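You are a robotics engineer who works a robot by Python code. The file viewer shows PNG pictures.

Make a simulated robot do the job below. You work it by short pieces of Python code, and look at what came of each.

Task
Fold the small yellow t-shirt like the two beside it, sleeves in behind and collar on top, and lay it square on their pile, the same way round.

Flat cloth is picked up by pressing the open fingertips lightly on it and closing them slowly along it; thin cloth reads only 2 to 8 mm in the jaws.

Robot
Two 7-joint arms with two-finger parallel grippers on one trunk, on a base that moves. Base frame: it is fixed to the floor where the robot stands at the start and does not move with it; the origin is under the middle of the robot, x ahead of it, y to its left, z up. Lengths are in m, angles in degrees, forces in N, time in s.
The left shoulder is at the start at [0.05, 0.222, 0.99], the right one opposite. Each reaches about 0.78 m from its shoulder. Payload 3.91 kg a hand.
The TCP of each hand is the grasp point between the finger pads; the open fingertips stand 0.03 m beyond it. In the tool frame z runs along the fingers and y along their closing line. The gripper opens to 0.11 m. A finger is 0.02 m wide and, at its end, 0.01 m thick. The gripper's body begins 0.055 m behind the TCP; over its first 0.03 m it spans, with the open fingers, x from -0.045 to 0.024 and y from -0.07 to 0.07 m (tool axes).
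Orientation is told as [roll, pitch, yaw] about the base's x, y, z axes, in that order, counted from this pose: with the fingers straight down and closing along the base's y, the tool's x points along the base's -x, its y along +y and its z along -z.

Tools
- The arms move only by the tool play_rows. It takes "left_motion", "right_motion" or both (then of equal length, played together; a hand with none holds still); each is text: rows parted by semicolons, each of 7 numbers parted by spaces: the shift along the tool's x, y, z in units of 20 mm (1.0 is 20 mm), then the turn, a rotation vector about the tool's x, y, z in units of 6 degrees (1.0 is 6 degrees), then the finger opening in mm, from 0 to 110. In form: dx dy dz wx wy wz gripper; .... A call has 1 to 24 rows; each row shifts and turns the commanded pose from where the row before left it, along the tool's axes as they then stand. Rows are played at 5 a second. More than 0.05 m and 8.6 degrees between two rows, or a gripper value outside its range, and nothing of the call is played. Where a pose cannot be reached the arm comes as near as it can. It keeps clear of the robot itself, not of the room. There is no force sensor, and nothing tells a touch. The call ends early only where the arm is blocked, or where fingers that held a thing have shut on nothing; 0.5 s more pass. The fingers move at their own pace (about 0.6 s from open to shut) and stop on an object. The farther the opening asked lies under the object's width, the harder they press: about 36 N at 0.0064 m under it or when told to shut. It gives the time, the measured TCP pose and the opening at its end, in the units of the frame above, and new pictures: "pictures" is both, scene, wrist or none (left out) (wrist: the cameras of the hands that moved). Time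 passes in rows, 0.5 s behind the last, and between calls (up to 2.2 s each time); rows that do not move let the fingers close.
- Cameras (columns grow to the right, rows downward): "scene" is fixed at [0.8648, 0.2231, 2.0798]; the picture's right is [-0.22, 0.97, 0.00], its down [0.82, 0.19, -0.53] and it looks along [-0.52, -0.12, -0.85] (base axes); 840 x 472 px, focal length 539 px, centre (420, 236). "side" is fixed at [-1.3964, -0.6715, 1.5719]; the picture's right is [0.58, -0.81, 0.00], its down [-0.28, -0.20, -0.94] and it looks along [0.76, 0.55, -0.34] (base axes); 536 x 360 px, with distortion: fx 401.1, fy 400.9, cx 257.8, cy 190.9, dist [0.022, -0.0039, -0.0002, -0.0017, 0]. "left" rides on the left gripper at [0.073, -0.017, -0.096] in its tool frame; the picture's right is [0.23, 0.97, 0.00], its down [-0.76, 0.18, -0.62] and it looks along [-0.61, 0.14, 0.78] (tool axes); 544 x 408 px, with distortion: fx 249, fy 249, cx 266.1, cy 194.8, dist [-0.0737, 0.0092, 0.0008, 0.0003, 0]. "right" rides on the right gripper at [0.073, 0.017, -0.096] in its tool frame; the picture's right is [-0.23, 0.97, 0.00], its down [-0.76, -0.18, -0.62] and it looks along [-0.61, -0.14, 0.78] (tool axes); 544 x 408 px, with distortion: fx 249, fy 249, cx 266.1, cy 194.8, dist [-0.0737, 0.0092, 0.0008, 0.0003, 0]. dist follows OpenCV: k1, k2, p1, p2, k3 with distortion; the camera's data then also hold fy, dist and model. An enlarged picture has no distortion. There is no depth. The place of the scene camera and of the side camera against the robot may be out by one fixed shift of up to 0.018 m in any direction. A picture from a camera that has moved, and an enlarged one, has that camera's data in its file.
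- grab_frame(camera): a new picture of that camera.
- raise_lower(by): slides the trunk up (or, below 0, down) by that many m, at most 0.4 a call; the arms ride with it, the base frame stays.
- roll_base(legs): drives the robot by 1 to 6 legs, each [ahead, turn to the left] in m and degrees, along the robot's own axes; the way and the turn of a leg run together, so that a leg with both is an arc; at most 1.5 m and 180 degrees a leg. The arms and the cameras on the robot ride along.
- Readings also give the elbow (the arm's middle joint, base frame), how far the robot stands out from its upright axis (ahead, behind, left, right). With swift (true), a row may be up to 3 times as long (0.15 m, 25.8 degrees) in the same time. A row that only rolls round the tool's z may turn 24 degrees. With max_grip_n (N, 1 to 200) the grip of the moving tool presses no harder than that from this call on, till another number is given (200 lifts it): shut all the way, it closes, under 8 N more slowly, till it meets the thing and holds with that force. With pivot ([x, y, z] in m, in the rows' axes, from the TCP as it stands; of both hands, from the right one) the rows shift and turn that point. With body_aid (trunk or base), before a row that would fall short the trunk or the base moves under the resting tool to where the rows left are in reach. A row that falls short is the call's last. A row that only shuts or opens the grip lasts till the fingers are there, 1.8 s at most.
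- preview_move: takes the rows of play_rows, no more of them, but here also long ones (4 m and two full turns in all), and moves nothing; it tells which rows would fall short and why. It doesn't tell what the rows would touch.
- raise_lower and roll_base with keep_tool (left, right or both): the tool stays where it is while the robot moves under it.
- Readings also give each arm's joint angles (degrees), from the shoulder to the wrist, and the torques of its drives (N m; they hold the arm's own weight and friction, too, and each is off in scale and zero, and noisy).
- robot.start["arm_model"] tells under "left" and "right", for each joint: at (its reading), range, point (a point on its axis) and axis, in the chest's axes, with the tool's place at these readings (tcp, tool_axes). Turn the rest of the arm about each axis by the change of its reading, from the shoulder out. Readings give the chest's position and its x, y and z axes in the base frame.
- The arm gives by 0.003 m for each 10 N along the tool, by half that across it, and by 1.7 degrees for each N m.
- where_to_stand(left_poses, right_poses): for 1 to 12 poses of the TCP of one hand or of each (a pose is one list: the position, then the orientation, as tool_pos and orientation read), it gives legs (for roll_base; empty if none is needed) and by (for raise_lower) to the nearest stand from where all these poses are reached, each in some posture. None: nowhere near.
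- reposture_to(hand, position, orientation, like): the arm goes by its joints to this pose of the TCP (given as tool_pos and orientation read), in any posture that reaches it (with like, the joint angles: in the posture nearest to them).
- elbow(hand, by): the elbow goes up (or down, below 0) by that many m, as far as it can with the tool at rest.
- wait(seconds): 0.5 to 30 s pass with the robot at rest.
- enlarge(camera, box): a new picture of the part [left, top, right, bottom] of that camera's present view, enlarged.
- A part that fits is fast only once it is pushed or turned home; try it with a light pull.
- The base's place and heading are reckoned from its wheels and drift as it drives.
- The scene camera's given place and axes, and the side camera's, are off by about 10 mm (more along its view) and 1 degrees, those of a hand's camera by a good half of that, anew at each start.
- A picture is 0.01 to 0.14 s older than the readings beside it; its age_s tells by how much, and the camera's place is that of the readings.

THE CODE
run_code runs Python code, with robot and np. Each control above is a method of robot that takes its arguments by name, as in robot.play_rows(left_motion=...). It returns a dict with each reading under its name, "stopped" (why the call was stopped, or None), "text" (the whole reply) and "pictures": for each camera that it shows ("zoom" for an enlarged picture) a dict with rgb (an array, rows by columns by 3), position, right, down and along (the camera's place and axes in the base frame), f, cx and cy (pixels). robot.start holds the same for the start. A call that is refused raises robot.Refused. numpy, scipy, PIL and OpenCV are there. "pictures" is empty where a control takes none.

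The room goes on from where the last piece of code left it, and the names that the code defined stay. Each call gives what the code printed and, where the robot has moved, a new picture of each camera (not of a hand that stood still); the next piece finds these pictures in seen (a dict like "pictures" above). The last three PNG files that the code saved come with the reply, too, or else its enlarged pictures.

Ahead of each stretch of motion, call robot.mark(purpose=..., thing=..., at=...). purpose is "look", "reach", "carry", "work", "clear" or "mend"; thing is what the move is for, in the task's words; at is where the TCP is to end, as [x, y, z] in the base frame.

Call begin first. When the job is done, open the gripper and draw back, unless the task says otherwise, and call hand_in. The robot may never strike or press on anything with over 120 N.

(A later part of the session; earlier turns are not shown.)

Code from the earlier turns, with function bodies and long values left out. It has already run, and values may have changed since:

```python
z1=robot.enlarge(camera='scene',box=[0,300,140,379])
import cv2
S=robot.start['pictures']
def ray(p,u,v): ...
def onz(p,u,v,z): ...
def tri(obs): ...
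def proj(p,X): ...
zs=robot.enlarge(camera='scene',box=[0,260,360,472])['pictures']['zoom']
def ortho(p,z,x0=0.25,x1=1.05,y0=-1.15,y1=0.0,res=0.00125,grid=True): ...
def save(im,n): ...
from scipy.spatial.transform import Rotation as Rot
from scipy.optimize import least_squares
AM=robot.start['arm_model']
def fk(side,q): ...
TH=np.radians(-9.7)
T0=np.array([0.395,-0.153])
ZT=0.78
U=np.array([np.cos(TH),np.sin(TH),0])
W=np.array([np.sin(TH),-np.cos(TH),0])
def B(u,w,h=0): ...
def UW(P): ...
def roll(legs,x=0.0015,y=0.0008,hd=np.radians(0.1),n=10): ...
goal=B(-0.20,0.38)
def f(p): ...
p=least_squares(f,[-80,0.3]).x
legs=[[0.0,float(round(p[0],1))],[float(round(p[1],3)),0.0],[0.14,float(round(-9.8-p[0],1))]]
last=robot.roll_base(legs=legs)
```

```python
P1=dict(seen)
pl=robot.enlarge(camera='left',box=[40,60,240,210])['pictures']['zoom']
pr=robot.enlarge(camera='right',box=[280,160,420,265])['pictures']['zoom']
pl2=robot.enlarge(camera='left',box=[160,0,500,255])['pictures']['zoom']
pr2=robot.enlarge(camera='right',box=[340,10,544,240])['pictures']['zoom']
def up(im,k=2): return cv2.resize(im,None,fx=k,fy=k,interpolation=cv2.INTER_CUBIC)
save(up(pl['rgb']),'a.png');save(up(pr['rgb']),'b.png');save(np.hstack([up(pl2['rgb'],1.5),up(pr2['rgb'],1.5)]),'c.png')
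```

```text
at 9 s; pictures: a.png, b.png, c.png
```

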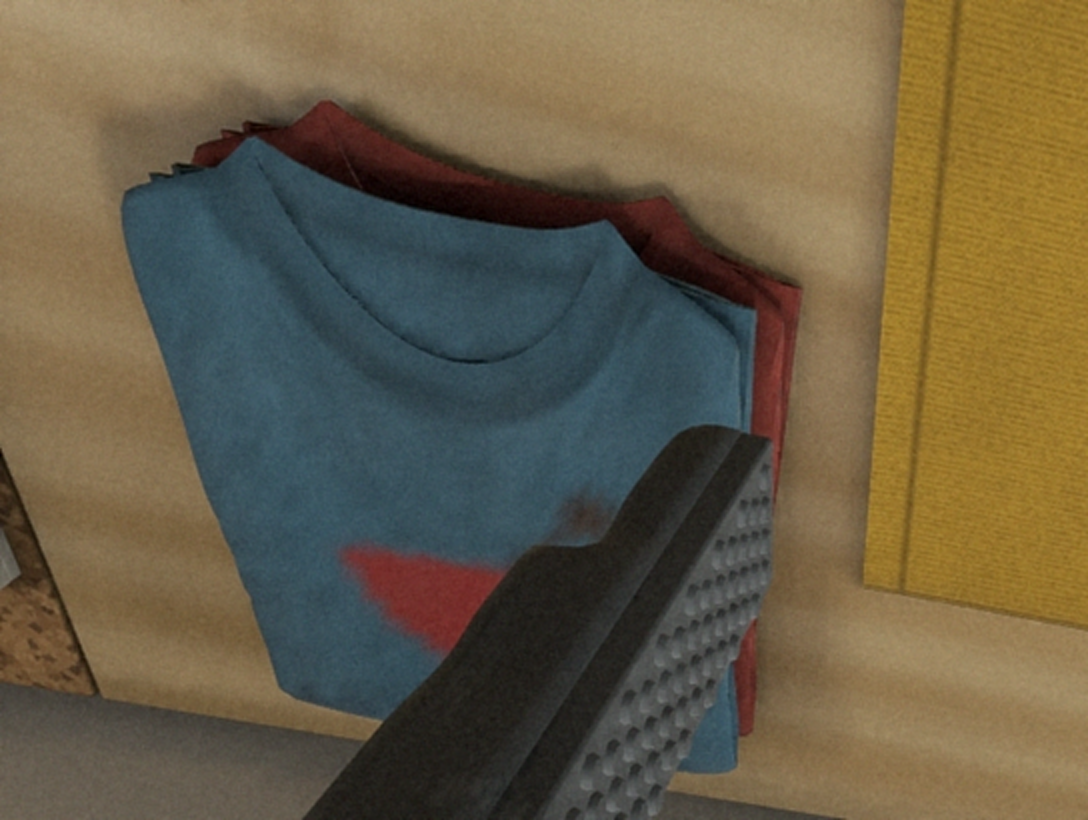

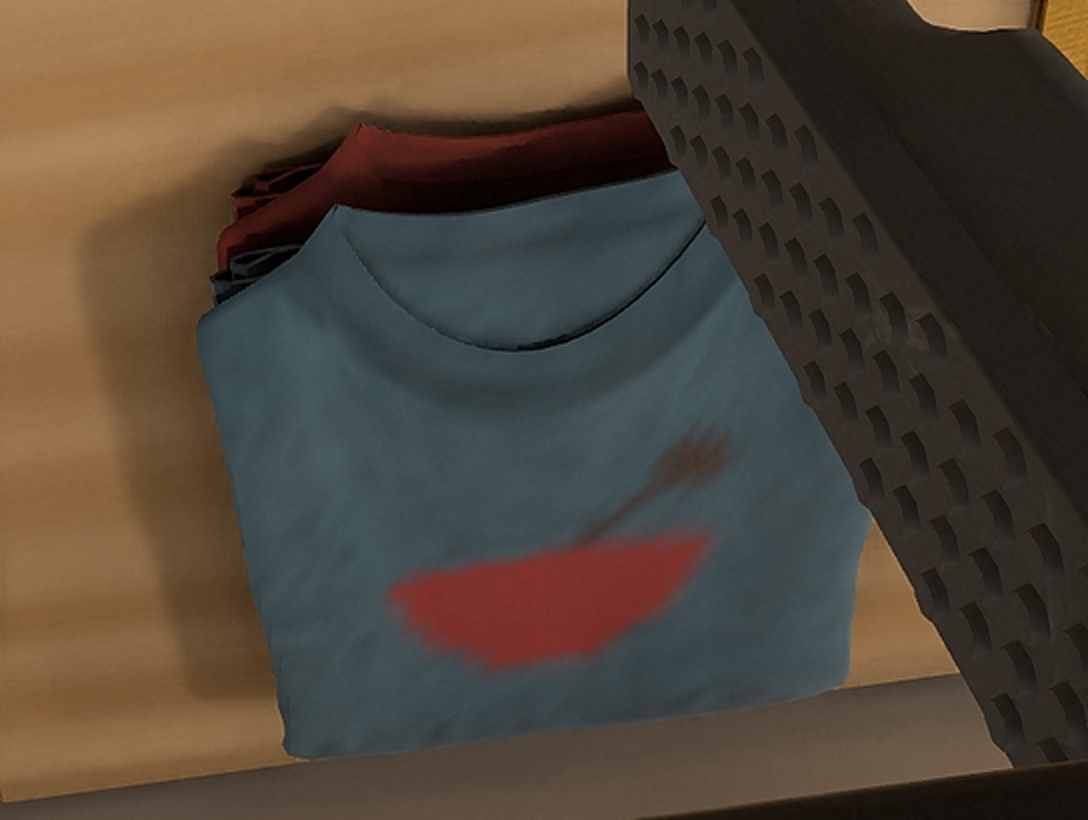

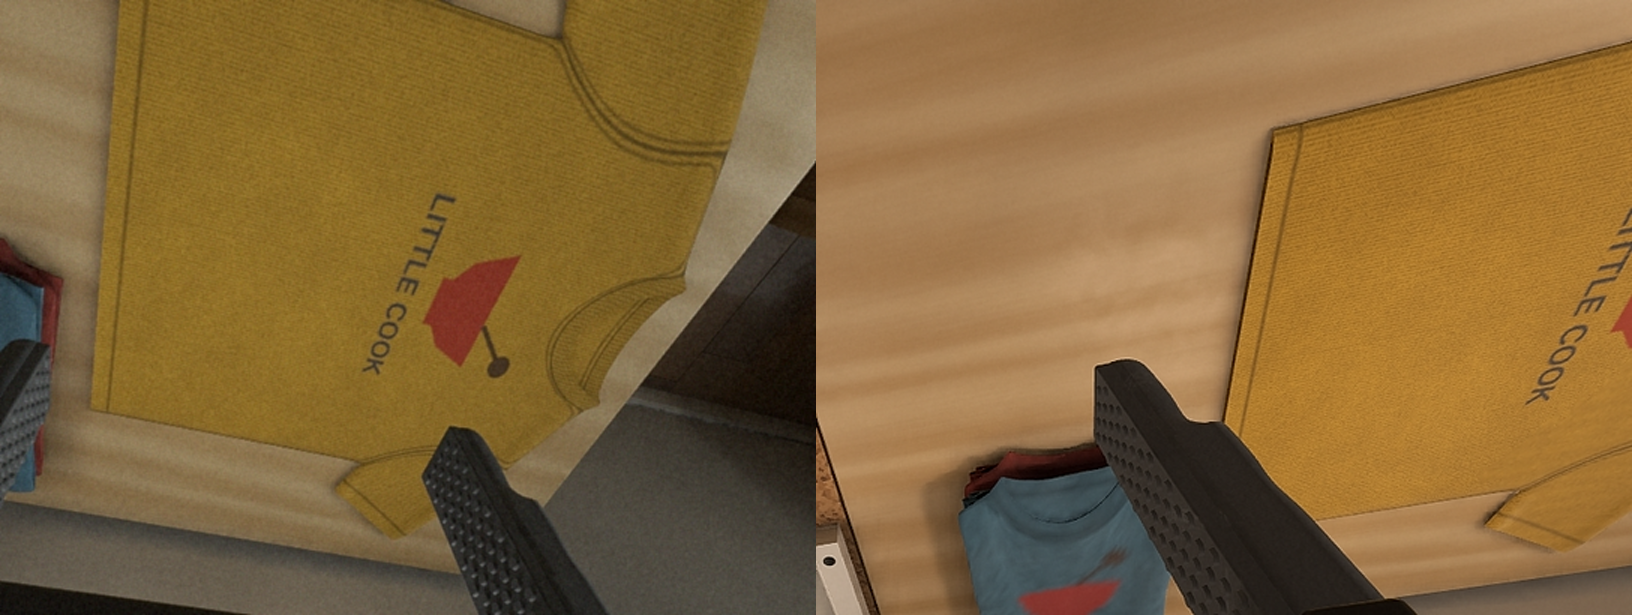

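```python
def T2(a,pa,b,pb,n=''):
    X,e=tri([(a,*pa),(b,*pb)]);print(n,UW(X).round(3),e);return X
h=lambda p,k=2:((p[0]+0.5)/k-0.5,(p[1]+0.5)/k-0.5)
T2(pl,h((251,138)),pr,h((336,205)),'blue neck R')
T2(pl,h((327,100)),pr,h((361,124)),'red neck R')
T2(pl,h((123,197)),pr,h((198,322)),'blue shoulder R')
T2(pl,h((283,690)),pr,h((290,755)),'blue far R')
T2(pl,h((736,770)),pr,h((848,685)),'blue far L')
T2(pl,h((340,555)),pr,h((387,595)),'bowl R')
T2(pl,h((585,515)),pr,h((692,457)),'spoon')
T2(pl,h((470,360)),pr,h((535,349)),'neck low')
T2(pl,h((100,697)),pr,h((3,802)),'table far R')
T2(pl2,h((335,490),1.5),pr2,h((1484-816,526),1.5),'far sleeve low')
T2(pl2,h((400,539),1.5),pr2,h((1567-816,553),1.5),'far sleeve tip')
T2(pl2,h((359,462),1.5),pr2,h((1517-816,491),1.5),'far armpit')
T2(pl2,h((363,370),1.5),pr2,h((1527-816,402),1.5),'K')
T2(pl,h((607,219)),z1['pictures']['zoom'],(421,257),'blue neck L (scene)')
for n,q in dict(neckL=(607,219),shL=(755,310)).items(): print(n,UW(onz(pl,*h(q),ZT+0.045)).round(3))
def orth(p,hh=0.003,u0=-0.05,u1=0.65,w0=-0.05,w1=0.85,res=0.001,grid=0.05):
    us=np.arange(u1,u0,-res);ws=np.arange(w0,w1,res)
    A,Bw=np.meshgrid(us,ws,indexing='ij')
    P=B(0,0,hh)+A.reshape(-1,1)*U+Bw.reshape(-1,1)*W
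    Q=P-p['position'];c=np.stack([Q@p['right'],Q@p['down'],Q@p['along']],1)
    x=c[:,0]/c[:,2];y=c[:,1]/c[:,2];r2=x*x+y*y
    bad=(c[:,2]<0.01)
    if p.get('dist') is not None:
        k1,k2,p1,p2,k3=p['dist'];bad|=r2>3.5
        f=1+k1*r2+k2*r2**2+k3*r2**3
        x,y=x*f+2*p1*x*y+p2*(r2+2*x*x),y*f+p1*(r2+2*y*y)+2*p2*x*y
    u=x*p['f']+p['cx'];v=y*p.get('fy',p['f'])+p['cy'];u[bad]=-10;v[bad]=-10
    im=cv2.remap(np.ascontiguousarray(p['rgb']),u.reshape(A.shape).astype('f4'),v.reshape(A.shape).astype('f4'),cv2.INTER_LINEAR)
    if grid:
        g=im.copy()
        for x in np.arange(np.ceil(u0/grid-1e-6)*grid,u1,grid):
            r=int(round((u1-x)/res));cv2.line(g,(0,r),(im.shape[1],r),(0,255,255),1)
            for I in (im,g): cv2.putText(I,'%.2f'%x,(2,r-2),0,0.38,(0,255,255),1)
        for y in np.arange(np.ceil(w0/grid-1e-6)*grid,w1,grid):
            cc=int(round((y-w0)/res));cv2.line(g,(cc,0),(cc,im.shape[0]),(0,255,255),1)
            for I in (im,g): cv2.putText(I,'%.2f'%y,(cc+2,12),0,0.38,(0,255,255),1)
        im=cv2.addWeighted(im,0.75,g,0.25,0)
    return im
save(orth(P1['left']),'a.png');save(orth(P1['right']),'b.png')
```

```text
blue neck R [0.342 0.654 0.027] [0.0006, 0.0006]
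red neck R [0.334 0.643 0.006] [0.0002, 0.0002]
blue shoulder R [0.367 0.693 0.033] [0.0004, 0.0004]
blue far R [0.554 0.688 0.035] [0.0005, 0.0005]
blue far L [0.556 0.516 0.034] [0.0008, 0.0008]
bowl R [0.482 0.652 0.036] [0.0002, 0.0002]
spoon [0.446 0.566 0.034] [0.0002, 0.0002]
neck low [0.403 0.604 0.023] [0.0018, 0.0018]
table far R [ 0.608  0.792 -0.001] [0.0001, 0.0001]
far sleeve low [0.515 0.229 0.002] [0.0003, 0.0003]
far sleeve tip [ 0.571  0.136 -0.001] [0.0021, 0.0021]
far armpit [0.476 0.218 0.002] [0.0002, 0.0002]
K [0.38  0.249 0.002] [0.0015, 0.0015]
blue neck L (scene) [0.3   0.506 0.098] [0.0217, 0.0217]
neckL [0.336 0.547 0.045]
shL [0.353 0.504 0.045]
at 9 s; pictures: a.png, b.png
```

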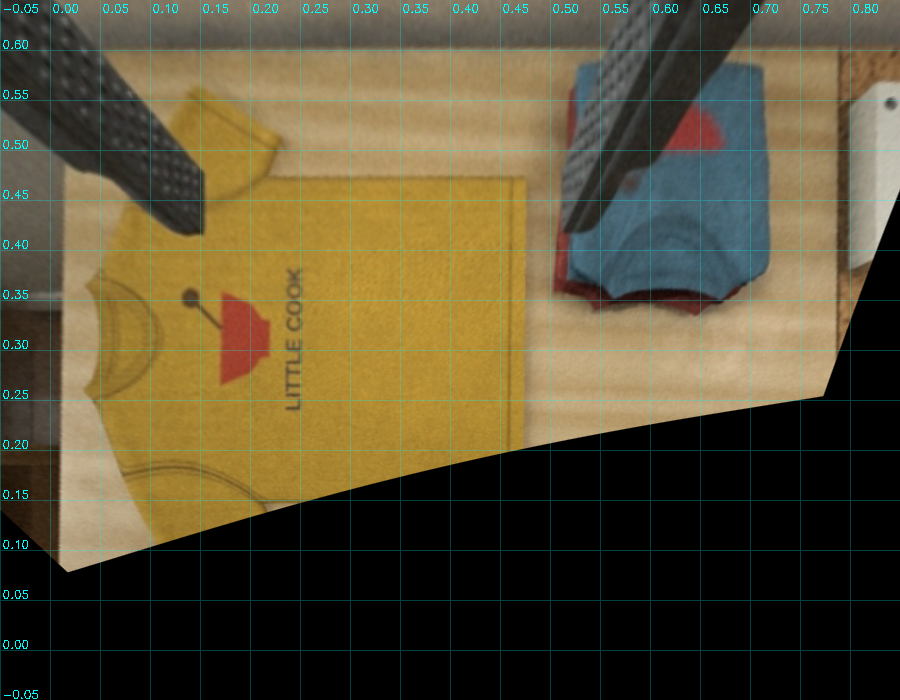

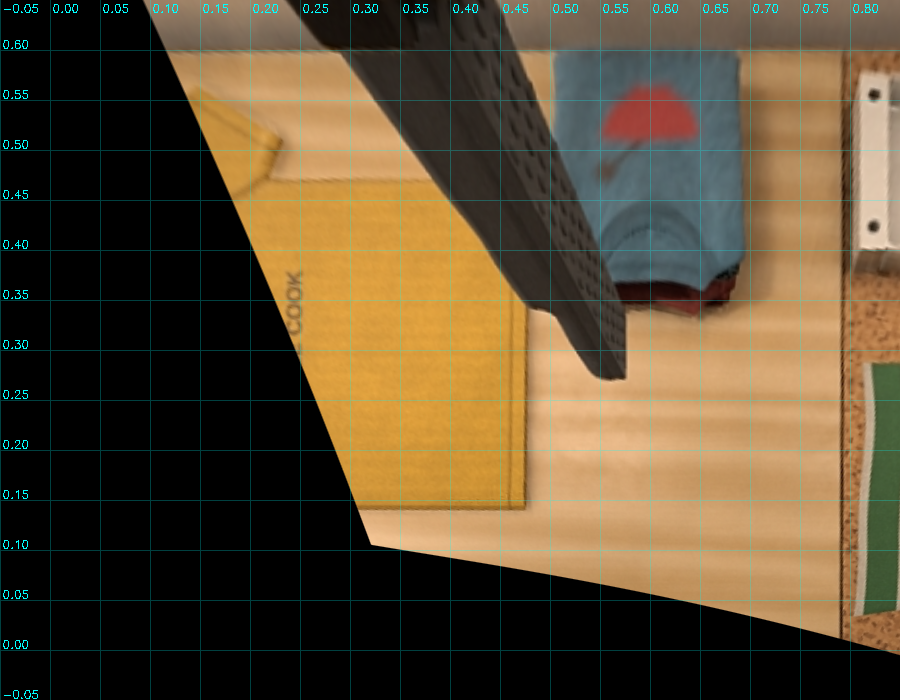

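```python
R0=np.diag([-1.,1,-1]);Z=np.array([0,0,1.])
def Rm(o): return Rot.from_euler('xyz',o,degrees=True).as_matrix()@R0
def rpy(R): return Rot.from_matrix(R@R0).as_euler('xyz',degrees=True)
def ori(yaw,tu=0,tw=0):
    # yaw from the table's normal; fingers lean to point toward +u by tu and toward +w by tw
    v=tu*W+tw*U*-1
    R=Rot.from_rotvec(np.radians(v)).as_matrix()@Rm([0,0,yaw+np.degrees(TH)])
    return R
print(ori(0,30,0)[:,2]@U,ori(0,0,30)[:,2]@W)
def pose(u,w,h,yaw,tu=0,tw=0):
    R=ori(yaw,tu,tw);return (B(u,w,h)-0.03*R[:,2],R)
def meas(r,s): return (np.array(r[s+'_tool_pos']),Rm(r[s+'_orientation']))
def tip(P): return UW(P[0]+0.03*P[1][:,2])
def chest(r,dz=0,turn=0):
    Rc=np.array(r['chest axes']).T
    if abs(np.arctan2(Rc[1,0],Rc[0,0])-np.radians(r['robot x, y, heading'][2]))>0.02: Rc=Rc.T
    return np.array(r['chest position'])+[0,0,dz],Rot.from_euler('z',turn,degrees=True).as_matrix()@Rc
def ik(s,P,q0,ch,wq=0.00002):
    pc=ch[1].T@(P[0]-ch[0]);Rc=ch[1].T@P[1];rg=np.array(AM[s]['range']);q0=np.clip(np.array(q0,float),rg[:,0]+2.01,rg[:,1]-2.01)
    def f(q):
        p,R,_=fk(s,q);return np.r_[p-pc,0.2*Rot.from_matrix(R@Rc.T).as_rotvec(),wq*(q-q0)]
    r=least_squares(f,q0,bounds=(rg[:,0]+2,rg[:,1]-2),x_scale=30);e=f(r.x)
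    return r.x,np.linalg.norm(e[:3]),np.degrees(np.linalg.norm(e[3:6])/0.2),UW(ch[0]+ch[1]@fk(s,r.x)[2][3])
ch=chest(last);print(UW(ch[0]),UW(ch[0]+ch[1]@fk('left',last['left_joint angles'])[0]),UW(last['left_tool_pos']))
path=[(0.40,0.10,0),(0.40,0.0,0),(0.40,0.15,25),(0.44,0.34,65),(0.35,0.23,50),(0.25,0.13,35),(0.18,0.06,30),(0.12,0.01,30),(0.10,0.06,20)]
for dz in (0,0.1,0.15):
  for s,w,yaw,q in (('left',0.082,-90,[100,20,-110,45,-50,100,100]),('right',0.455,90,[40,80,40,50,-50,100,110])):
    print(dz,s)
    for u,hh,t in path:
        q,e,ea,el=ik(s,pose(u,w,hh,yaw,t),q,chest(last,dz));print('  ',u,hh,t,q.round(0),round(e,4),round(ea,1),el.round(2))
```

```text
0.5 0.5
[-0.20014981  0.37041882  0.2105    ] [0.26322655 0.37848458 0.32399357] [0.26319846 0.37887039 0.3237    ]
0 left
   0.4 0.1 0 [ 110.   24. -118.   40.  -64.   93.  102.] 0.0 0.0 [0.11 0.04 0.3 ]
   0.4 0.0 0 [ 102.   27. -119.   47.  -66.   81.  105.] 0.0 0.0 [0.12 0.03 0.26]
   0.4 0.15 25 [ 123.   43. -116.   77.  -80.   71.  121.] 0.0 0.0 [ 0.05 -0.04  0.33]
   0.44 0.34 65 [ 133.   49. -110.   86. -105.   53.  135.] 0.0 0.0 [ 0.01 -0.07  0.35]
   0.35 0.23 50 [ 135.   62. -114.  109. -102.   64.  140.] 0.0 0.0 [-0.03 -0.1   0.32]
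   0.25 0.13 35 [ 135.   73. -118.  127.  -99.   74.  144.] 0.0 0.0 [-0.07 -0.13  0.28]
   0.18 0.06 30 [ 131.   84. -122.  141. -106.   76.  149.] 0.0 0.0 [-0.11 -0.15  0.23]
   0.12 0.01 30 [ 125.   93. -124.  142. -106.   74.  141.] 0.0312 8.0 [-0.14 -0.15  0.2 ]
   0.1 0.06 20 [ 134.   89. -116.  142.  -87.   89.  143.] 0.0177 4.8 [-0.12 -0.15  0.22]
0 right
   0.4 0.1 0 [  92.   -4.  -48.   28. -128.  110.  115.] 0.0 0.0 [0.14 0.56 0.23]
   0.4 0.0 0 [  79.   -0.  -50.   37. -129.  103.  119.] 0.0 0.0 [0.14 0.58 0.17]
   0.4 0.15 25 [  82.    9.  -46.   72. -135.  109.  131.] 0.0 0.0 [0.14 0.63 0.18]
   0.44 0.34 65 [  93.   12.  -47.   81. -152.   92.  133.] 0.0 0.0 [0.14 0.64 0.24]
   0.35 0.23 50 [  81.   17.  -47.  104. -144.  111.  143.] 0.0 0.0 [0.14 0.67 0.18]
   0.25 0.13 35 [  82.   27.  -60.  121. -121.  113.  167.] 0.0 0.0 [0.12 0.71 0.18]
   0.18 0.06 30 [  68.   31.  -59.  135. -124.  113.  170.] 0.012 4.8 [0.1  0.73 0.12]
   0.12 0.01 30 [  54.   31.  -61.  142. -135.  113.  170.] 0.0298 7.5 [0.07 0.73 0.06]
   0.1 0.06 20 [  63.   35.  -52.  142. -109.  113.  170.] 0.0342 12.7 [0.08 0.75 0.11]
0.1 left
   0.4 0.1 0 [ 102.   27. -119.   47.  -66.   81.  105.] 0.0 0.0 [0.12 0.03 0.36]
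   0.4 0.0 0 [  91.   25. -120.   42.  -67.   71.  103.] 0.0 0.0 [0.13 0.04 0.3 ]
   0.4 0.15 25 [ 113.   46. -117.   84.  -88.   61.  127.] 0.0 0.0 [ 0.06 -0.05  0.39]
   0.44 0.34 65 [ 121.   56. -108.   98. -122.   50.  147.] 0.0 0.0 [ 0.01 -0.09  0.4 ]
   0.35 0.23 50 [ 119.   67. -113.  116. -119.   58.  150.] 0.0 0.0 [-0.03 -0.12  0.37]
   0.25 0.13 35 [ 116.   76. -118.  131. -118.   64.  152.] 0.0 0.0 [-0.06 -0.14  0.34]
   0.18 0.06 30 [ 108.   83. -125.  140. -130.   64.  157.] 0.0 0.0 [-0.1  -0.14  0.32]
   0.12 0.01 30 [  97.   89. -130.  142. -144.   56.  160.] 0.0182 2.9 [-0.13 -0.15  0.3 ]
   0.1 0.06 20 [ 107.   90. -119.  142. -111.   72.  145.] 0.0213 5.3 [-0.13 -0.15  0.31]
0.1 right
   0.4 0.1 0 [  79.   -0.  -50.   37. -130.  103.  119.] 0.0 0.0 [0.14 0.58 0.27]
   0.4 0.0 0 [  71.   -2.  -52.   31. -132.   92.  116.] 0.0 0.0 [0.13 0.57 0.23]
   0.4 0.15 25 [  70.   12.  -49.   78. -140.  101.  134.] 0.0 0.0 [0.13 0.64 0.22]
   0.44 0.34 65 [  78.   16.  -49.   93. -159.   89.  138.] 0.0 0.0 [0.14 0.66 0.26]
   0.35 0.23 50 [  66.   21.  -50.  111. -153.  104.  145.] 0.0 0.0 [0.11 0.68 0.21]
   0.25 0.13 35 [  56.   25.  -55.  125. -146.  113.  158.] 0.0 0.0 [0.09 0.7  0.16]
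   0.18 0.06 30 [  46.   28.  -63.  134. -151.  113.  165.] 0.0 0.0 [0.05 0.72 0.13]
   0.12 0.01 30 [  37.   30.  -72.  140. -162.  112.  170.] 0.0023 1.3 [0.01 0.73 0.1 ]
   0.1 0.06 20 [  43.   32.  -62.  142. -138.  113.  170.] 0.0172 5.8 [0.04 0.73 0.13]
0.15 left
   0.4 0.1 0 [  97.   27. -120.   46.  -67.   76.  104.] 0.0 0.0 [0.12 0.03 0.38]
   0.4 0.0 0 [  84.   22. -119.   34.  -66.   68.  100.] 0.0 0.0 [0.13 0.06 0.32]
   0.4 0.15 25 [ 107.   47. -118.   84.  -93.   56.  130.] 0.0 0.0 [ 0.06 -0.06  0.41]
   0.44 0.34 65 [ 113.   58. -106.  101. -132.   48.  153.] 0.0 0.0 [ 0.01 -0.09  0.42]
   0.35 0.23 50 [ 110.   68. -111.  118. -129.   55.  155.] 0.0 0.0 [-0.02 -0.12  0.4 ]
   0.25 0.13 35 [ 104.   75. -117.  130. -128.   60.  157.] 0.0 0.0 [-0.06 -0.13  0.38]
   0.18 0.06 30 [  95.   80. -124.  136. -142.   58.  164.] 0.0 0.0 [-0.08 -0.14  0.36]
   0.12 0.01 30 [  44.   85.  -89.  140. -162.   57.  170.] 0.0001 0.1 [-0.12 -0.15  0.33]
   0.1 0.06 20 [  59.   88.  -86.  142. -128.   65.  152.] 0.0131 2.7 [-0.12 -0.15  0.35]
0.15 right
   0.4 0.1 0 [  74.   -0.  -50.   36. -132.   98.  118.] 0.0 0.0 [0.14 0.58 0.29]
   0.4 0.0 0 [  70.   -7.  -52.   18. -134.   82.  111.] 0.0 0.0 [0.13 0.54 0.27]
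   0.4 0.15 25 [  63.   13.  -49.   79. -144.   97.  133.] 0.0 0.0 [0.12 0.64 0.24]
   0.44 0.34 65 [  73.   19.  -53.   96. -162.   85.  142.] 0.0 0.0 [0.13 0.68 0.29]
   0.35 0.23 50 [  62.   24.  -55.  112. -157.   98.  149.] 0.0 0.0 [0.1  0.7  0.24]
   0.25 0.13 35 [  49.   27.  -59.  124. -153.  106.  157.] 0.0 0.0 [0.06 0.71 0.19]
   0.18 0.06 30 [  39.   30.  -66.  130. -159.  105.  164.] 0.0 0.0 [0.02 0.72 0.16]
   0.12 0.01 30 [  36.   34.  -76.  134. -162.  101.  170.] 0.0076 4.7 [0.   0.74 0.15]
   0.1 0.06 20 [  36.   30.  -67.  139. -151.  113.  170.] 0.0039 1.6 [0.01 0.73 0.15]
at 9 s; pictures: none, as the robot has not moved
```

```python
from scipy.interpolate import PchipInterpolator
CMD={s:meas(last,s) for s in ('left','right')}
def state_from(P,yaw_hint=0):
    t=tip(P)
    r=least_squares(lambda x:Rot.from_matrix(ori(*x)@P[1].T).as_rotvec(),[yaw_hint,0,0]).x
    return [*t,*r]
ST={s:state_from(CMD[s])+[110] for s in CMD};print(ST)
def rows_of(P0,states):
    out=[];p,R=P0;ms=0;ma=0
    for st in states:
        p1,R1=pose(*st[:6]);d=R.T@(p1-p)/0.02;w=np.degrees(Rot.from_matrix(R.T@R1).as_rotvec())/6
        ms=max(ms,np.linalg.norm(d)*0.02);ma=max(ma,np.linalg.norm(w)*6)
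        out.append(' '.join('%.4f'%v for v in [*d,*w])+' %.1f'%st[6]);p,R=p1,R1
    return '; '.join(out),(p,R),ms,ma
def spline(s,wps,n,ts=None,ease=0.7,start=None):
    A=np.array([ST[s] if start is None else start]+[list(w) for w in wps],float)
    ts=np.linspace(0,1,len(A)) if ts is None else np.array([0]+list(ts),float)
    x=np.arange(1,n+1)/n;x=ease*(3*x**2-2*x**3)+(1-ease)*x
    return PchipInterpolator(ts,A)(x*ts[-1]).tolist()
def show(r):
    for s in ('left','right'):
        print(s,'tip',tip(meas(r,s)).round(4),'cmd',np.round(ST[s],4).tolist(),'open',r[s+'_opening'],'\n    q',r[s+'_joint angles'],'tq',r[s+'_joint torques'],'elbow',UW(r[s+'_elbow']).round(2))
    print('stopped',r['stopped'],'chest',UW(r['chest position']).round(4),'t',r['time'])
def go(L=None,R=None,preview=False,pictures='none',**kw):
    global last
    args={};end={}
    for s,sts in (('left',L),('right',R)):
        if sts is not None:
            txt,P,ms,ma=rows_of(CMD[s],sts);args[s+'_motion']=txt;end[s]=(P,list(sts[-1]))
            if preview: print(s,len(sts),'max step',round(ms,3),round(ma,1))
    if preview:
        r=robot.preview_move(**args);print(r['text']);return r
    r=robot.play_rows(pictures=pictures,**args,**kw);last=r
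    for s in end: CMD[s],ST[s]=end[s]
    show(r)
    if r['stopped']: print(r['text'])
    return r
Lp=spline('left',[(0.29,0.22,0.19,130,0,0,80),(0.40,0.082,0.09,270,0,0,52)],22)
Rp=spline('right',[(0.25,0.60,0.19,-135,0,0,80),(0.40,0.455,0.09,-270,0,0,52)],22)
r=go(Lp,Rp,preview=True)
```

```text
{'left': [np.float64(0.2631984613360378), np.float64(0.37887038674240847), np.float64(0.29369999999999985), np.float64(-0.09999999252038107), np.float64(0.0), np.float64(0.0), 110], 'right': [np.float64(0.11531928040583957), np.float64(0.712554452492817), np.float64(0.28310077677032597), np.float64(-0.09965093263347977), np.float64(-0.10069635476278731), np.float64(0.39982506384138633), 110]}
left 22 max step 0.023 16.6
right 22 max step 0.027 16.5
right hand would fall short: row 15, 16, 17, 18, 19, 20, 21, 22 (row 15: joint 1, 2 at its end (1 is at the shoulder); short by 0.028 m and 16.0 degrees; another posture of the arm reaches the last pose; with body_aid the robot looks for a place from which the rows are in reach)
at 9 s; pictures: scene, side
```

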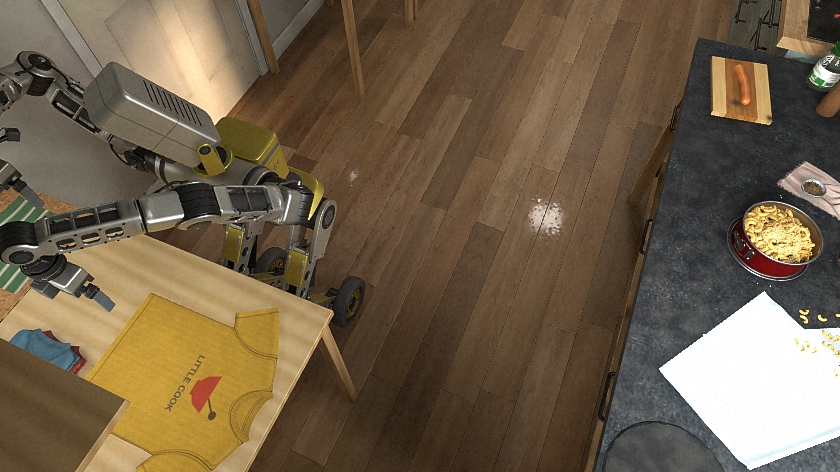

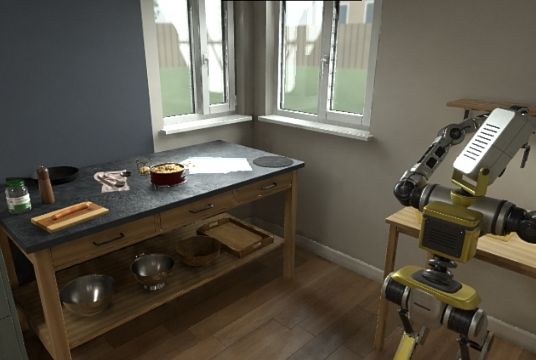

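```python
def sweep(s,q0,q1,ch,n=11):
    for k in np.linspace(0,1,n):
        q=np.array(q0)*(1-k)+np.array(q1)*k;p,R,pts=fk(s,q)
        print('  %.1f'%k,'tip',UW(ch[0]+ch[1]@(p+0.03*R[:,2])).round(2),'wrist',UW(ch[0]+ch[1]@pts[5]).round(2),'elbow',UW(ch[0]+ch[1]@pts[3]).round(2))
qr=last['right_joint angles']
for tg in [(0.40,0.455,0.09),(0.33,0.50,0.14)]:
  for seed in ([90,15,-100,40,-70,95,115],[75,10,-75,40,-100,100,115]):
    q,e,ea,el=ik('right',pose(*tg,90),seed,ch);print(tg,q.round(0),round(e,4),el.round(2));sweep('right',qr,q,ch,9)
```

```text
(0.4, 0.455, 0.09) [ 103.    0. -101.   30.  -74.   96.  119.] 0.0 [0.14 0.58 0.27]
  0.0 tip [0.12 0.71 0.28] wrist [0.12 0.71 0.5 ] elbow [-0.14  0.81  0.41]
  0.1 tip [0.12 0.8  0.26] wrist [0.1  0.86 0.46] elbow [-0.17  0.86  0.34]
  0.2 tip [0.15 0.84 0.19] wrist [0.1  0.96 0.37] elbow [-0.15  0.89  0.26]
  0.4 tip [0.19 0.83 0.11] wrist [0.16 0.98 0.26] elbow [-0.11  0.89  0.19]
  0.5 tip [0.25 0.76 0.04] wrist [0.24 0.93 0.18] elbow [-0.04  0.86  0.14]
  0.6 tip [0.3  0.66 0.01] wrist [0.33 0.83 0.15] elbow [0.04 0.81 0.14]
  0.8 tip [0.34 0.57 0.01] wrist [0.39 0.7  0.17] elbow [0.1  0.74 0.16]
  0.9 tip [0.37 0.5  0.03] wrist [0.42 0.57 0.23] elbow [0.14 0.66 0.21]
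  1.0 tip [0.4  0.46 0.09] wrist [0.4  0.46 0.31] elbow [0.14 0.58 0.27]
(0.4, 0.455, 0.09) [  96.    0.  -73.   30. -102.  103.  119.] 0.0 [0.14 0.57 0.25]
  0.0 tip [0.12 0.71 0.28] wrist [0.12 0.71 0.5 ] elbow [-0.14  0.81  0.41]
  0.1 tip [0.13 0.8  0.26] wrist [0.09 0.85 0.48] elbow [-0.16  0.86  0.34]
  0.2 tip [0.15 0.86 0.2 ] wrist [0.09 0.95 0.39] elbow [-0.15  0.89  0.26]
  0.4 tip [0.19 0.86 0.12] wrist [0.14 0.98 0.29] elbow [-0.11  0.89  0.19]
  0.5 tip [0.25 0.8  0.05] wrist [0.22 0.95 0.21] elbow [-0.04  0.86  0.14]
  0.6 tip [0.31 0.71 0.02] wrist [0.31 0.86 0.18] elbow [0.03 0.81 0.13]
  0.8 tip [0.36 0.61 0.01] wrist [0.38 0.73 0.19] elbow [0.1  0.74 0.15]
  0.9 tip [0.38 0.52 0.04] wrist [0.41 0.59 0.24] elbow [0.14 0.66 0.19]
  1.0 tip [0.4  0.46 0.09] wrist [0.4  0.46 0.31] elbow [0.14 0.57 0.25]
(0.33, 0.5, 0.14) [111.  22. -96.  66. -73.  99. 135.] 0.0 [0.12 0.69 0.31]
  0.0 tip [0.12 0.71 0.28] wrist [0.12 0.71 0.5 ] elbow [-0.14  0.81  0.41]
  0.1 tip [0.11 0.78 0.26] wrist [0.09 0.83 0.47] elbow [-0.17  0.85  0.35]
  0.2 tip [0.13 0.81 0.21] wrist [0.09 0.91 0.41] elbow [-0.17  0.88  0.28]
  0.4 tip [0.16 0.8  0.15] wrist [0.13 0.93 0.33] elbow [-0.13  0.89  0.22]
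  0.5 tip [0.21 0.75 0.11] wrist [0.2  0.9  0.28] elbow [-0.08  0.88  0.18]
  0.6 tip [0.25 0.68 0.09] wrist [0.27 0.82 0.26] elbow [-0.01  0.85  0.17]
  0.8 tip [0.29 0.6  0.1 ] wrist [0.32 0.72 0.28] elbow [0.06 0.81 0.2 ]
  0.9 tip [0.31 0.54 0.11] wrist [0.34 0.61 0.32] elbow [0.1  0.75 0.25]
  1.0 tip [0.33 0.5  0.14] wrist [0.33 0.5  0.36] elbow [0.12 0.69 0.31]
(0.33, 0.5, 0.14) [ 96.  20. -70.  66. -94. 113. 136.] 0.0 [0.13 0.68 0.25]
  0.0 tip [0.12 0.71 0.28] wrist [0.12 0.71 0.5 ] elbow [-0.14  0.81  0.41]
  0.1 tip [0.11 0.78 0.26] wrist [0.09 0.82 0.48] elbow [-0.17  0.85  0.35]
  0.2 tip [0.12 0.83 0.21] wrist [0.09 0.9  0.42] elbow [-0.16  0.88  0.28]
  0.4 tip [0.15 0.83 0.16] wrist [0.12 0.93 0.35] elbow [-0.13  0.89  0.22]
  0.5 tip [0.2  0.79 0.11] wrist [0.18 0.91 0.29] elbow [-0.08  0.88  0.17]
  0.6 tip [0.24 0.72 0.09] wrist [0.25 0.85 0.27] elbow [-0.01  0.85  0.15]
  0.8 tip [0.29 0.65 0.09] wrist [0.31 0.75 0.28] elbow [0.05 0.81 0.16]
  0.9 tip [0.31 0.57 0.11] wrist [0.34 0.63 0.32] elbow [0.1  0.75 0.2 ]
  1.0 tip [0.33 0.5  0.14] wrist [0.33 0.5  0.36] elbow [0.13 0.68 0.25]
at 9 s; pictures: none, as the robot has not moved
```

```python
def mark(purpose,thing,uwh): robot.mark(purpose=purpose,thing=thing,at=[float(v) for v in B(uwh[0],uwh[1],uwh[2]+0.03)])
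mark('reach','yellow t-shirt',(0.38,0.085,0.11))
Lp=spline('left',[(0.29,0.22,0.19,130,0,0,80),(0.38,0.085,0.11,270,0,0,52)],20)
r=go(L=Lp,swift=True)
if not r['stopped']:
    ST['left'][3]=-90
    mark('reach','yellow t-shirt',(0.33,0.50,0.14))
    P=pose(0.33,0.50,0.14,90)
    last=robot.reposture_to(hand='right',position=P[0].tolist(),orientation=rpy(P[1]).tolist(),like=[111,22,-96,66,-73,99,135])
    CMD['right']=P;ST['right']=[0.33,0.50,0.14,90,0,0,110];show(last)
```

```text
left tip [0.3801 0.0845 0.11  ] cmd [0.38, 0.085, 0.11, 270.0, 0.0, 0.0, 52.0] open 0.0521 
    q [117.5, 27.3, -127.3, 50.5, -56.3, 88.6, 104.8] tq [14.13, -3.08, 3.52, -3.73, 0.03, -0.15, 0.14] elbow [0.1  0.03 0.33]
right tip [0.1156 0.7122 0.2832] cmd [0.1153, 0.7126, 0.2831, -0.0997, -0.1007, 0.3998, 110.0] open 0.11 
    q [2.2, 131.5, 25.6, 98.5, -43.3, 105.1, -156.0] tq [5.92, 6.89, 3.42, -4.67, 0.02, -0.01, 0.01] elbow [-0.14  0.81  0.42]
stopped None chest [-0.2     0.3703  0.2108] t 13.7
left tip [0.3801 0.0847 0.11  ] cmd [0.38, 0.085, 0.11, -90.0, 0.0, 0.0, 52.0] open 0.0521 
    q [117.6, 27.2, -127.4, 50.5, -56.3, 88.6, 104.8] tq [14.24, -2.63, 3.48, -3.59, -0.03, -0.07, 0.14] elbow [0.1  0.03 0.33]
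right tip [0.3305 0.5003 0.1399] cmd [0.33, 0.5, 0.14, 90.0, 0.0, 0.0, 110.0] open 0.11 
    q [110.0, 22.1, -94.9, 66.6, -74.0, 99.7, 134.8] tq [17.45, 0.39, 4.6, -1.42, 0.01, -0.09, -0.05] elbow [0.12 0.69 0.31]
stopped None chest [-0.2     0.3704  0.2107] t 19.9
at 20 s; pictures: scene, right, left, side
```

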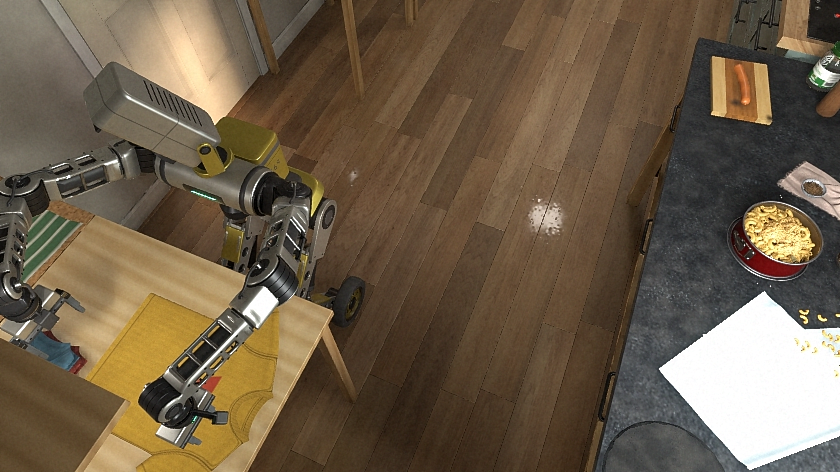

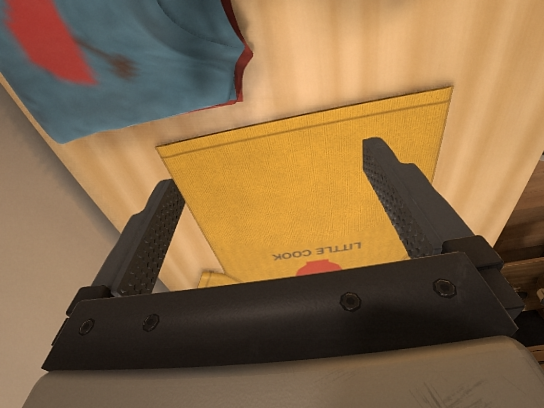

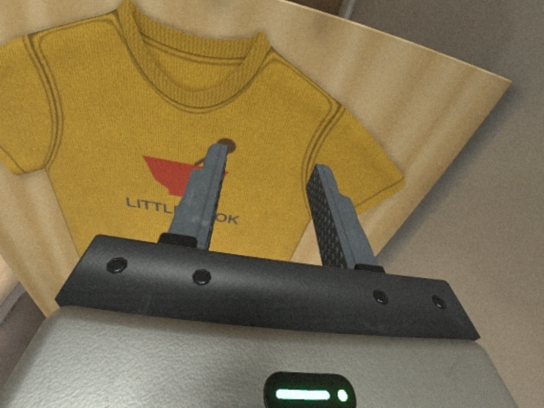

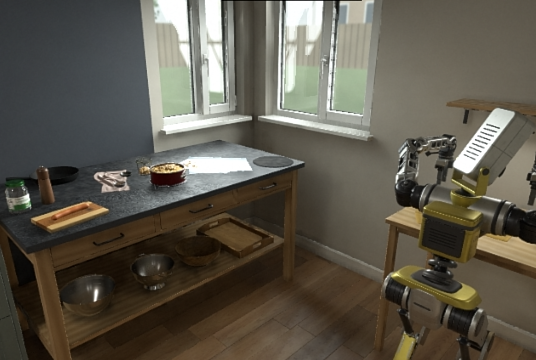

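```python
P2=dict(seen);R2=last
ol=orth(P2['left']);orr=orth(P2['right'])
save(ol,'a.png');save(orr,'b.png')
e=robot.enlarge(camera='right',box=[140,110,280,200])['pictures']['zoom'];save(up(e['rgb']),'c.png')
```

```text
at 20 s; pictures: a.png, b.png, c.png
```

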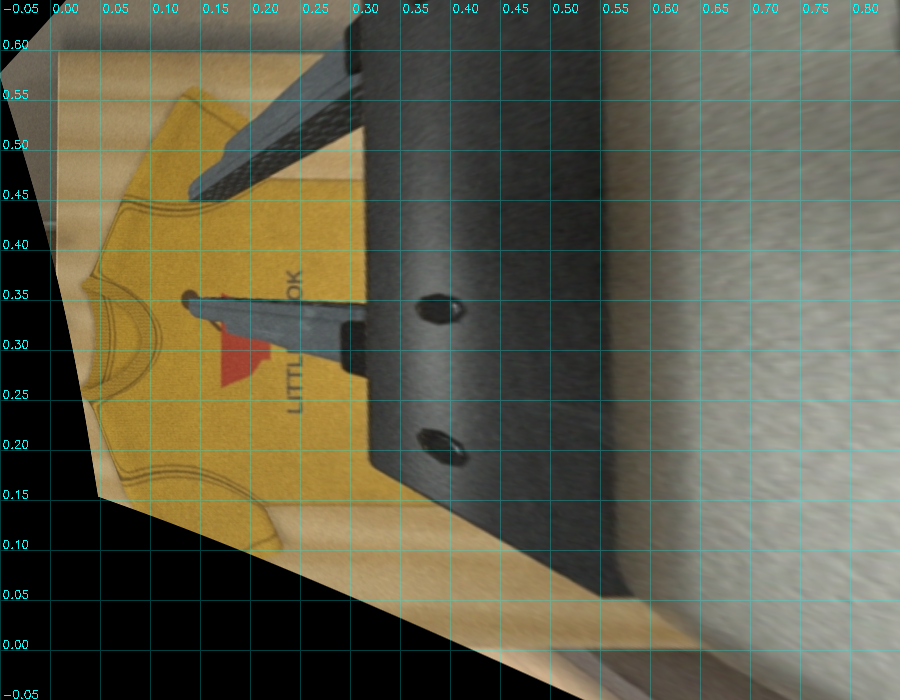

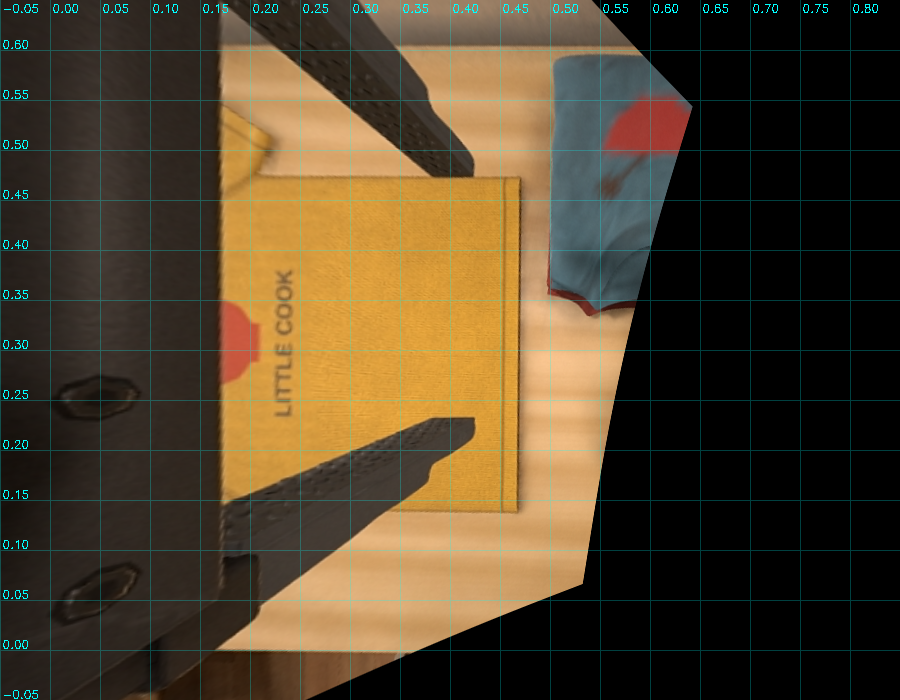

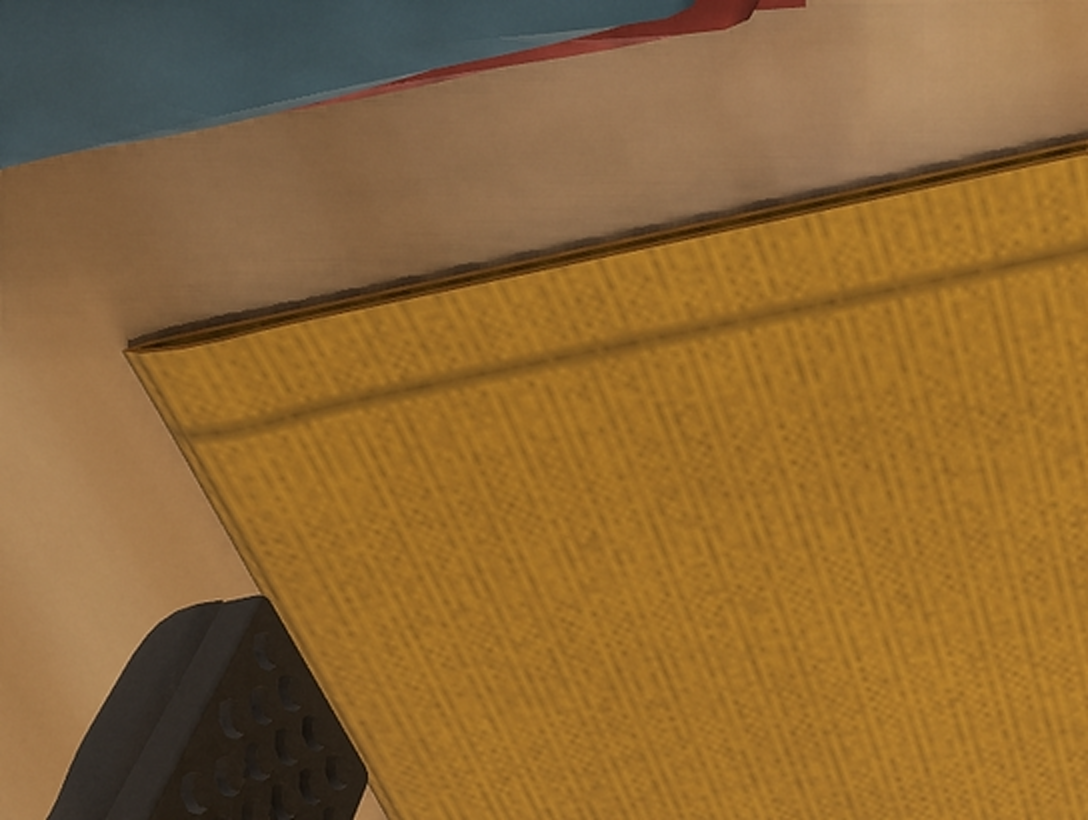

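```python
from scipy.ndimage import gaussian_filter
def adj(p,x):
    q=dict(p);M=np.stack([p['right'],p['down'],p['along']],1)
    q['position']=np.array(p['position'])+M@x[:3];M2=M@Rot.from_rotvec(x[3:6]).as_matrix()
    q['right'],q['down'],q['along']=M2.T;return q
def patch(p,u,w,r,hh=0.003):
    im=orth(p,hh,u-r,u+r-1e-6+0,w-r,w+r-1e-6,0.0005,0).astype('f4')
    g=np.log(im[...,0]+10)-0*im[...,1];b=np.log(im[...,2]+25)-np.log(im[...,0]+25);gg=np.log(im[...,1]+10)
    return np.stack([gaussian_filter(c,2)-gaussian_filter(c,20) for c in (g,gg,b)],2).astype('f4'),im
# reference: scene zoom, roughly shifted
sc0=np.zeros(6)
obs0={'tc':((742,114),(0.0,0.008,0)),'hemN':((336,73),(0.142,0.473,0.003)),'spoon':((472,347),(0.352,0.139,0.003)),'armN':((521,151),(0.145,0.216,0.003)),'fsl':((303,464),(0.513,0.229,0.003)),'potA':((494,260),(0.265,0.171,0.003))}
def f(x):
    q=adj(zs,x);return np.r_[np.concatenate([proj(q,B(*v[1]))[0]-v[0] for v in obs0.values()]),x[:3]/0.02,x[3:]/0.02]
sc0=least_squares(f,sc0).x;print(sc0.round(4),f(sc0).round(1))
ref=adj(zs,sc0);save(orth(ref),'a.png')
LM={'L':(0.25,0.243),'E':(0.30,0.243),'K':(0.37,0.243),'spoon':(0.352,0.139),'potA':(0.27,0.175),'potC':(0.295,0.215),'hemN':(0.146,0.468),'armN':(0.145,0.214),'armF':(0.472,0.216),'neckN':(0.252,0.043),'neckF':(0.368,0.043),'neckLow':(0.31,0.105),'shN':(0.175,0.076),'shF':(0.445,0.078),'slN':(0.106,0.226)}
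V={'L1':('l',P1['left']),'R1':('r',P1['right']),'L2':('l',P2['left']),'R2':('r',P2['right'])}
OB=[]
for n,(u,w) in LM.items():
    t,_=patch(ref,u,w,0.03);t=t[24:-24,24:-24]
    s=n+': '
    for vn,(c,p) in V.items():
        I,raw=patch(p,u,w,0.035)
        if (raw[25:-25,25:-25,0]<85).mean()>0.08 and n not in('L','E','K','spoon') or (raw[30:-30,30:-30,0]<70).mean()>0.25: continue
        m=cv2.matchTemplate(I,t,cv2.TM_CCOEFF_NORMED);_,mx,_,loc=cv2.minMaxLoc(m)
        if mx>0.6:
            dw=(loc[0]-(m.shape[1]-1)/2)*0.0005;du=-(loc[1]-(m.shape[0]-1)/2)*0.0005
            OB.append((n,vn,proj(p,B(u+du,w+dw,0.003))[0]));s+=' %s(%.1f,%.1f|%.2f)'%(vn,du*1e3,dw*1e3,mx)
    print(s)
```

```text
[-0.0541  0.0441 -0.0276  0.0065  0.0091 -0.0091] [-1.6 -2.1  2.  -2.   0.5  1.2 -0.8  1.1 -0.2  0.  -0.1  1.6 -2.7  2.2
 -1.4  0.3  0.5 -0.5]
L:  L1(2.5,-3.0|0.96) L2(-0.5,-1.5|0.97) R2(-3.5,-13.0|0.90)
E:  L1(2.0,-2.0|0.94) R2(-2.5,-12.0|0.91)
K:  L1(1.5,-1.0|0.88) L2(-1.0,-1.0|0.74) R2(-1.5,-11.0|0.87)
spoon:  L1(1.0,-0.5|0.96) L2(-0.5,-1.5|0.70)
potA:  L1(3.0,-2.0|0.96) L2(-0.0,-2.0|0.98)
potC:  L1(2.5,-2.5|0.97) R2(-2.5,-13.0|0.96)
hemN:  R1(-3.5,-1.0|0.80) R2(-6.5,-8.5|0.69)
armN:  L2(0.5,-3.5|0.95)
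armF:  L1(-1.0,2.0|0.86) R1(-3.5,3.0|0.74) R2(-0.5,-7.5|0.83)
neckN:  L1(3.0,2.5|0.84)
neckF:  L1(-1.0,5.0|0.82) L2(-0.0,-0.5|0.92)
neckLow:  L2(-0.0,-2.0|0.88)
shN:  L1(5.5,0.0|0.84) L2(0.5,-2.0|0.60)
shF: 
slN:
at 20 s; pictures: a.png
```

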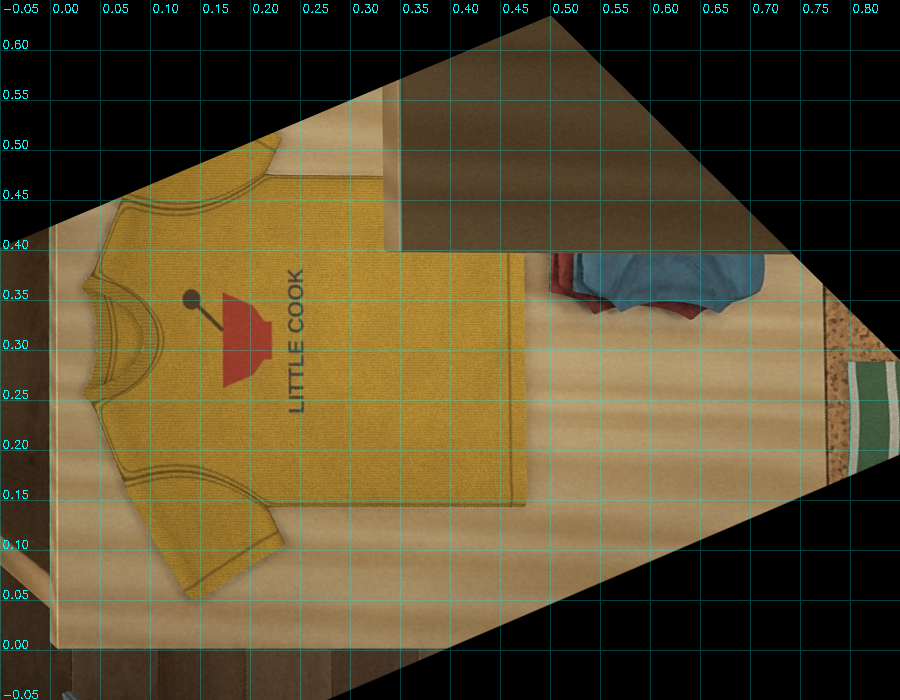

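```python
names=sorted({o[0] for o in OB})
REF={n:proj(ref,B(*LM[n],0.003))[0] for n in names}
def f(x):
    m={'l':x[:6],'r':x[6:12]};s=x[12:18];hh=x[18];pts={n:B(*x[19+2*i:21+2*i],hh) for i,n in enumerate(names)}
    r=[m['l'][:3]/0.003,m['l'][3:]/0.007,m['r'][:3]/0.003,m['r'][3:]/0.007,s[:3]/0.04,s[3:]/0.02]
    for n,vn,uv in OB: r.append((proj(adj(V[vn][1],m[V[vn][0]]),pts[n])[0]-uv)/0.4)
    q=adj(zs,s)
    for n in names: r.append((proj(q,pts[n])[0]-REF[n])/0.6)
    return np.concatenate(r)
x0=np.r_[np.zeros(12),sc0,0.003,np.concatenate([LM[n] for n in names])]
sol=least_squares(f,x0,loss='soft_l1');x=sol.x
cov=np.linalg.inv(sol.jac.T@sol.jac)
print(x[:6].round(4),x[6:12].round(4),x[12:18].round(4),'h',x[18].round(4),'+-',np.sqrt(cov[18,18]).round(4),'rms',np.sqrt((f(x)**2).mean()))
MOUNT={'left':x[:6],'right':x[6:12],'scene':x[12:18],'side':np.zeros(6)}
def cal(p,c): return adj(p,MOUNT[c])
for i,n in enumerate(names): print(n,LM[n],x[19+2*i:21+2*i].round(4))
HH=x[18]
save(np.hstack([orth(cal(P2['left'],'left'),HH,w1=0.25),orth(cal(P2['right'],'right'),HH,w0=0.2,w1=0.65)]),'a.png')
```

```text
[-0.0055 -0.0034 -0.0104 -0.0015  0.0148  0.0123] [-0.0008 -0.0052 -0.0011 -0.0014  0.0054  0.0041] [-0.0022  0.0281 -0.0165 -0.0114 -0.0159  0.0121] h 0.0032 +- 0.0039 rms 0.763979409952561
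E (0.3, 0.243) [0.2955 0.2371]
K (0.37, 0.243) [0.3661 0.2385]
L (0.25, 0.243) [0.245 0.236]
armF (0.472, 0.216) [0.4685 0.2134]
armN (0.145, 0.214) [0.1411 0.2037]
hemN (0.146, 0.468) [0.1386 0.4642]
neckF (0.368, 0.043) [0.3651 0.035 ]
neckLow (0.31, 0.105) [0.3062 0.0965]
neckN (0.252, 0.043) [0.2486 0.0334]
potA (0.27, 0.175) [0.2658 0.1671]
potC (0.295, 0.215) [0.2907 0.2081]
shN (0.175, 0.076) [0.1712 0.0659]
spoon (0.352, 0.139) [0.3483 0.1319]
at 20 s; pictures: a.png
```

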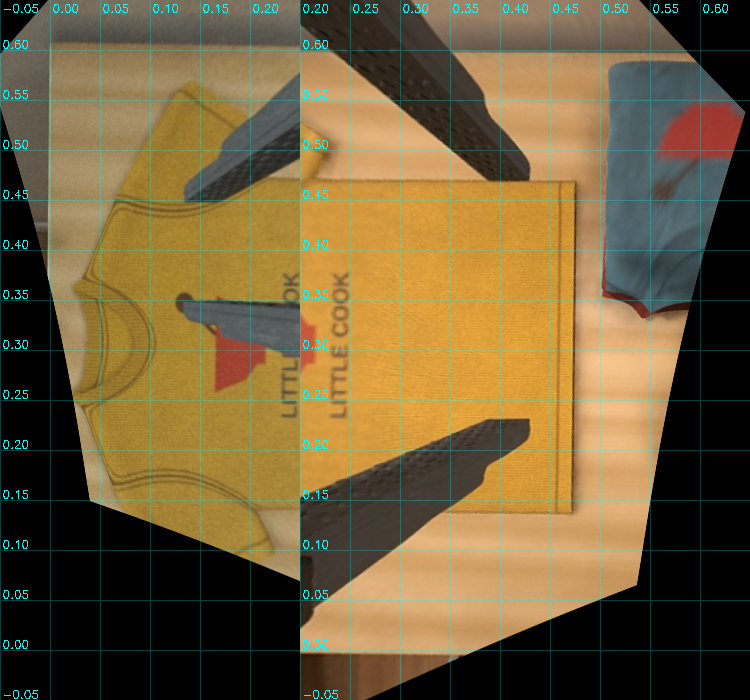

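```python
def tipoverlay(s,box,r=None):
    r=r or last
    z=robot.enlarge(camera=s,box=box)['pictures']['zoom'];im=up(z['rgb']).astype('f4');im=np.clip(255*(im/255)**0.6,0,255).astype('u1').copy()
    p,R=meas(r,s);o=r[s+'_opening']/2
    for q,col in ((z,(255,0,0)),(cal(z,s),(0,255,0))):
        for sg in (-1,1):
            for pt in ([0.01,sg*o,0.03],[-0.01,sg*o,0.03],[0.01,sg*(o+0.01),0.03],[0.01,sg*o,0.0]):
                uv=proj(q,p+R@np.array(pt))[0]*2+0.5;cv2.circle(im,(int(uv[0]),int(uv[1])),3,col,-1)
    return z,im
zl2,im=tipoverlay('left',[180,115,360,250]);save(im,'a.png')
zr2,im=tipoverlay('right',[130,100,420,280]);save(im,'b.png')
```

```text
at 20 s; pictures: a.png, b.png
```

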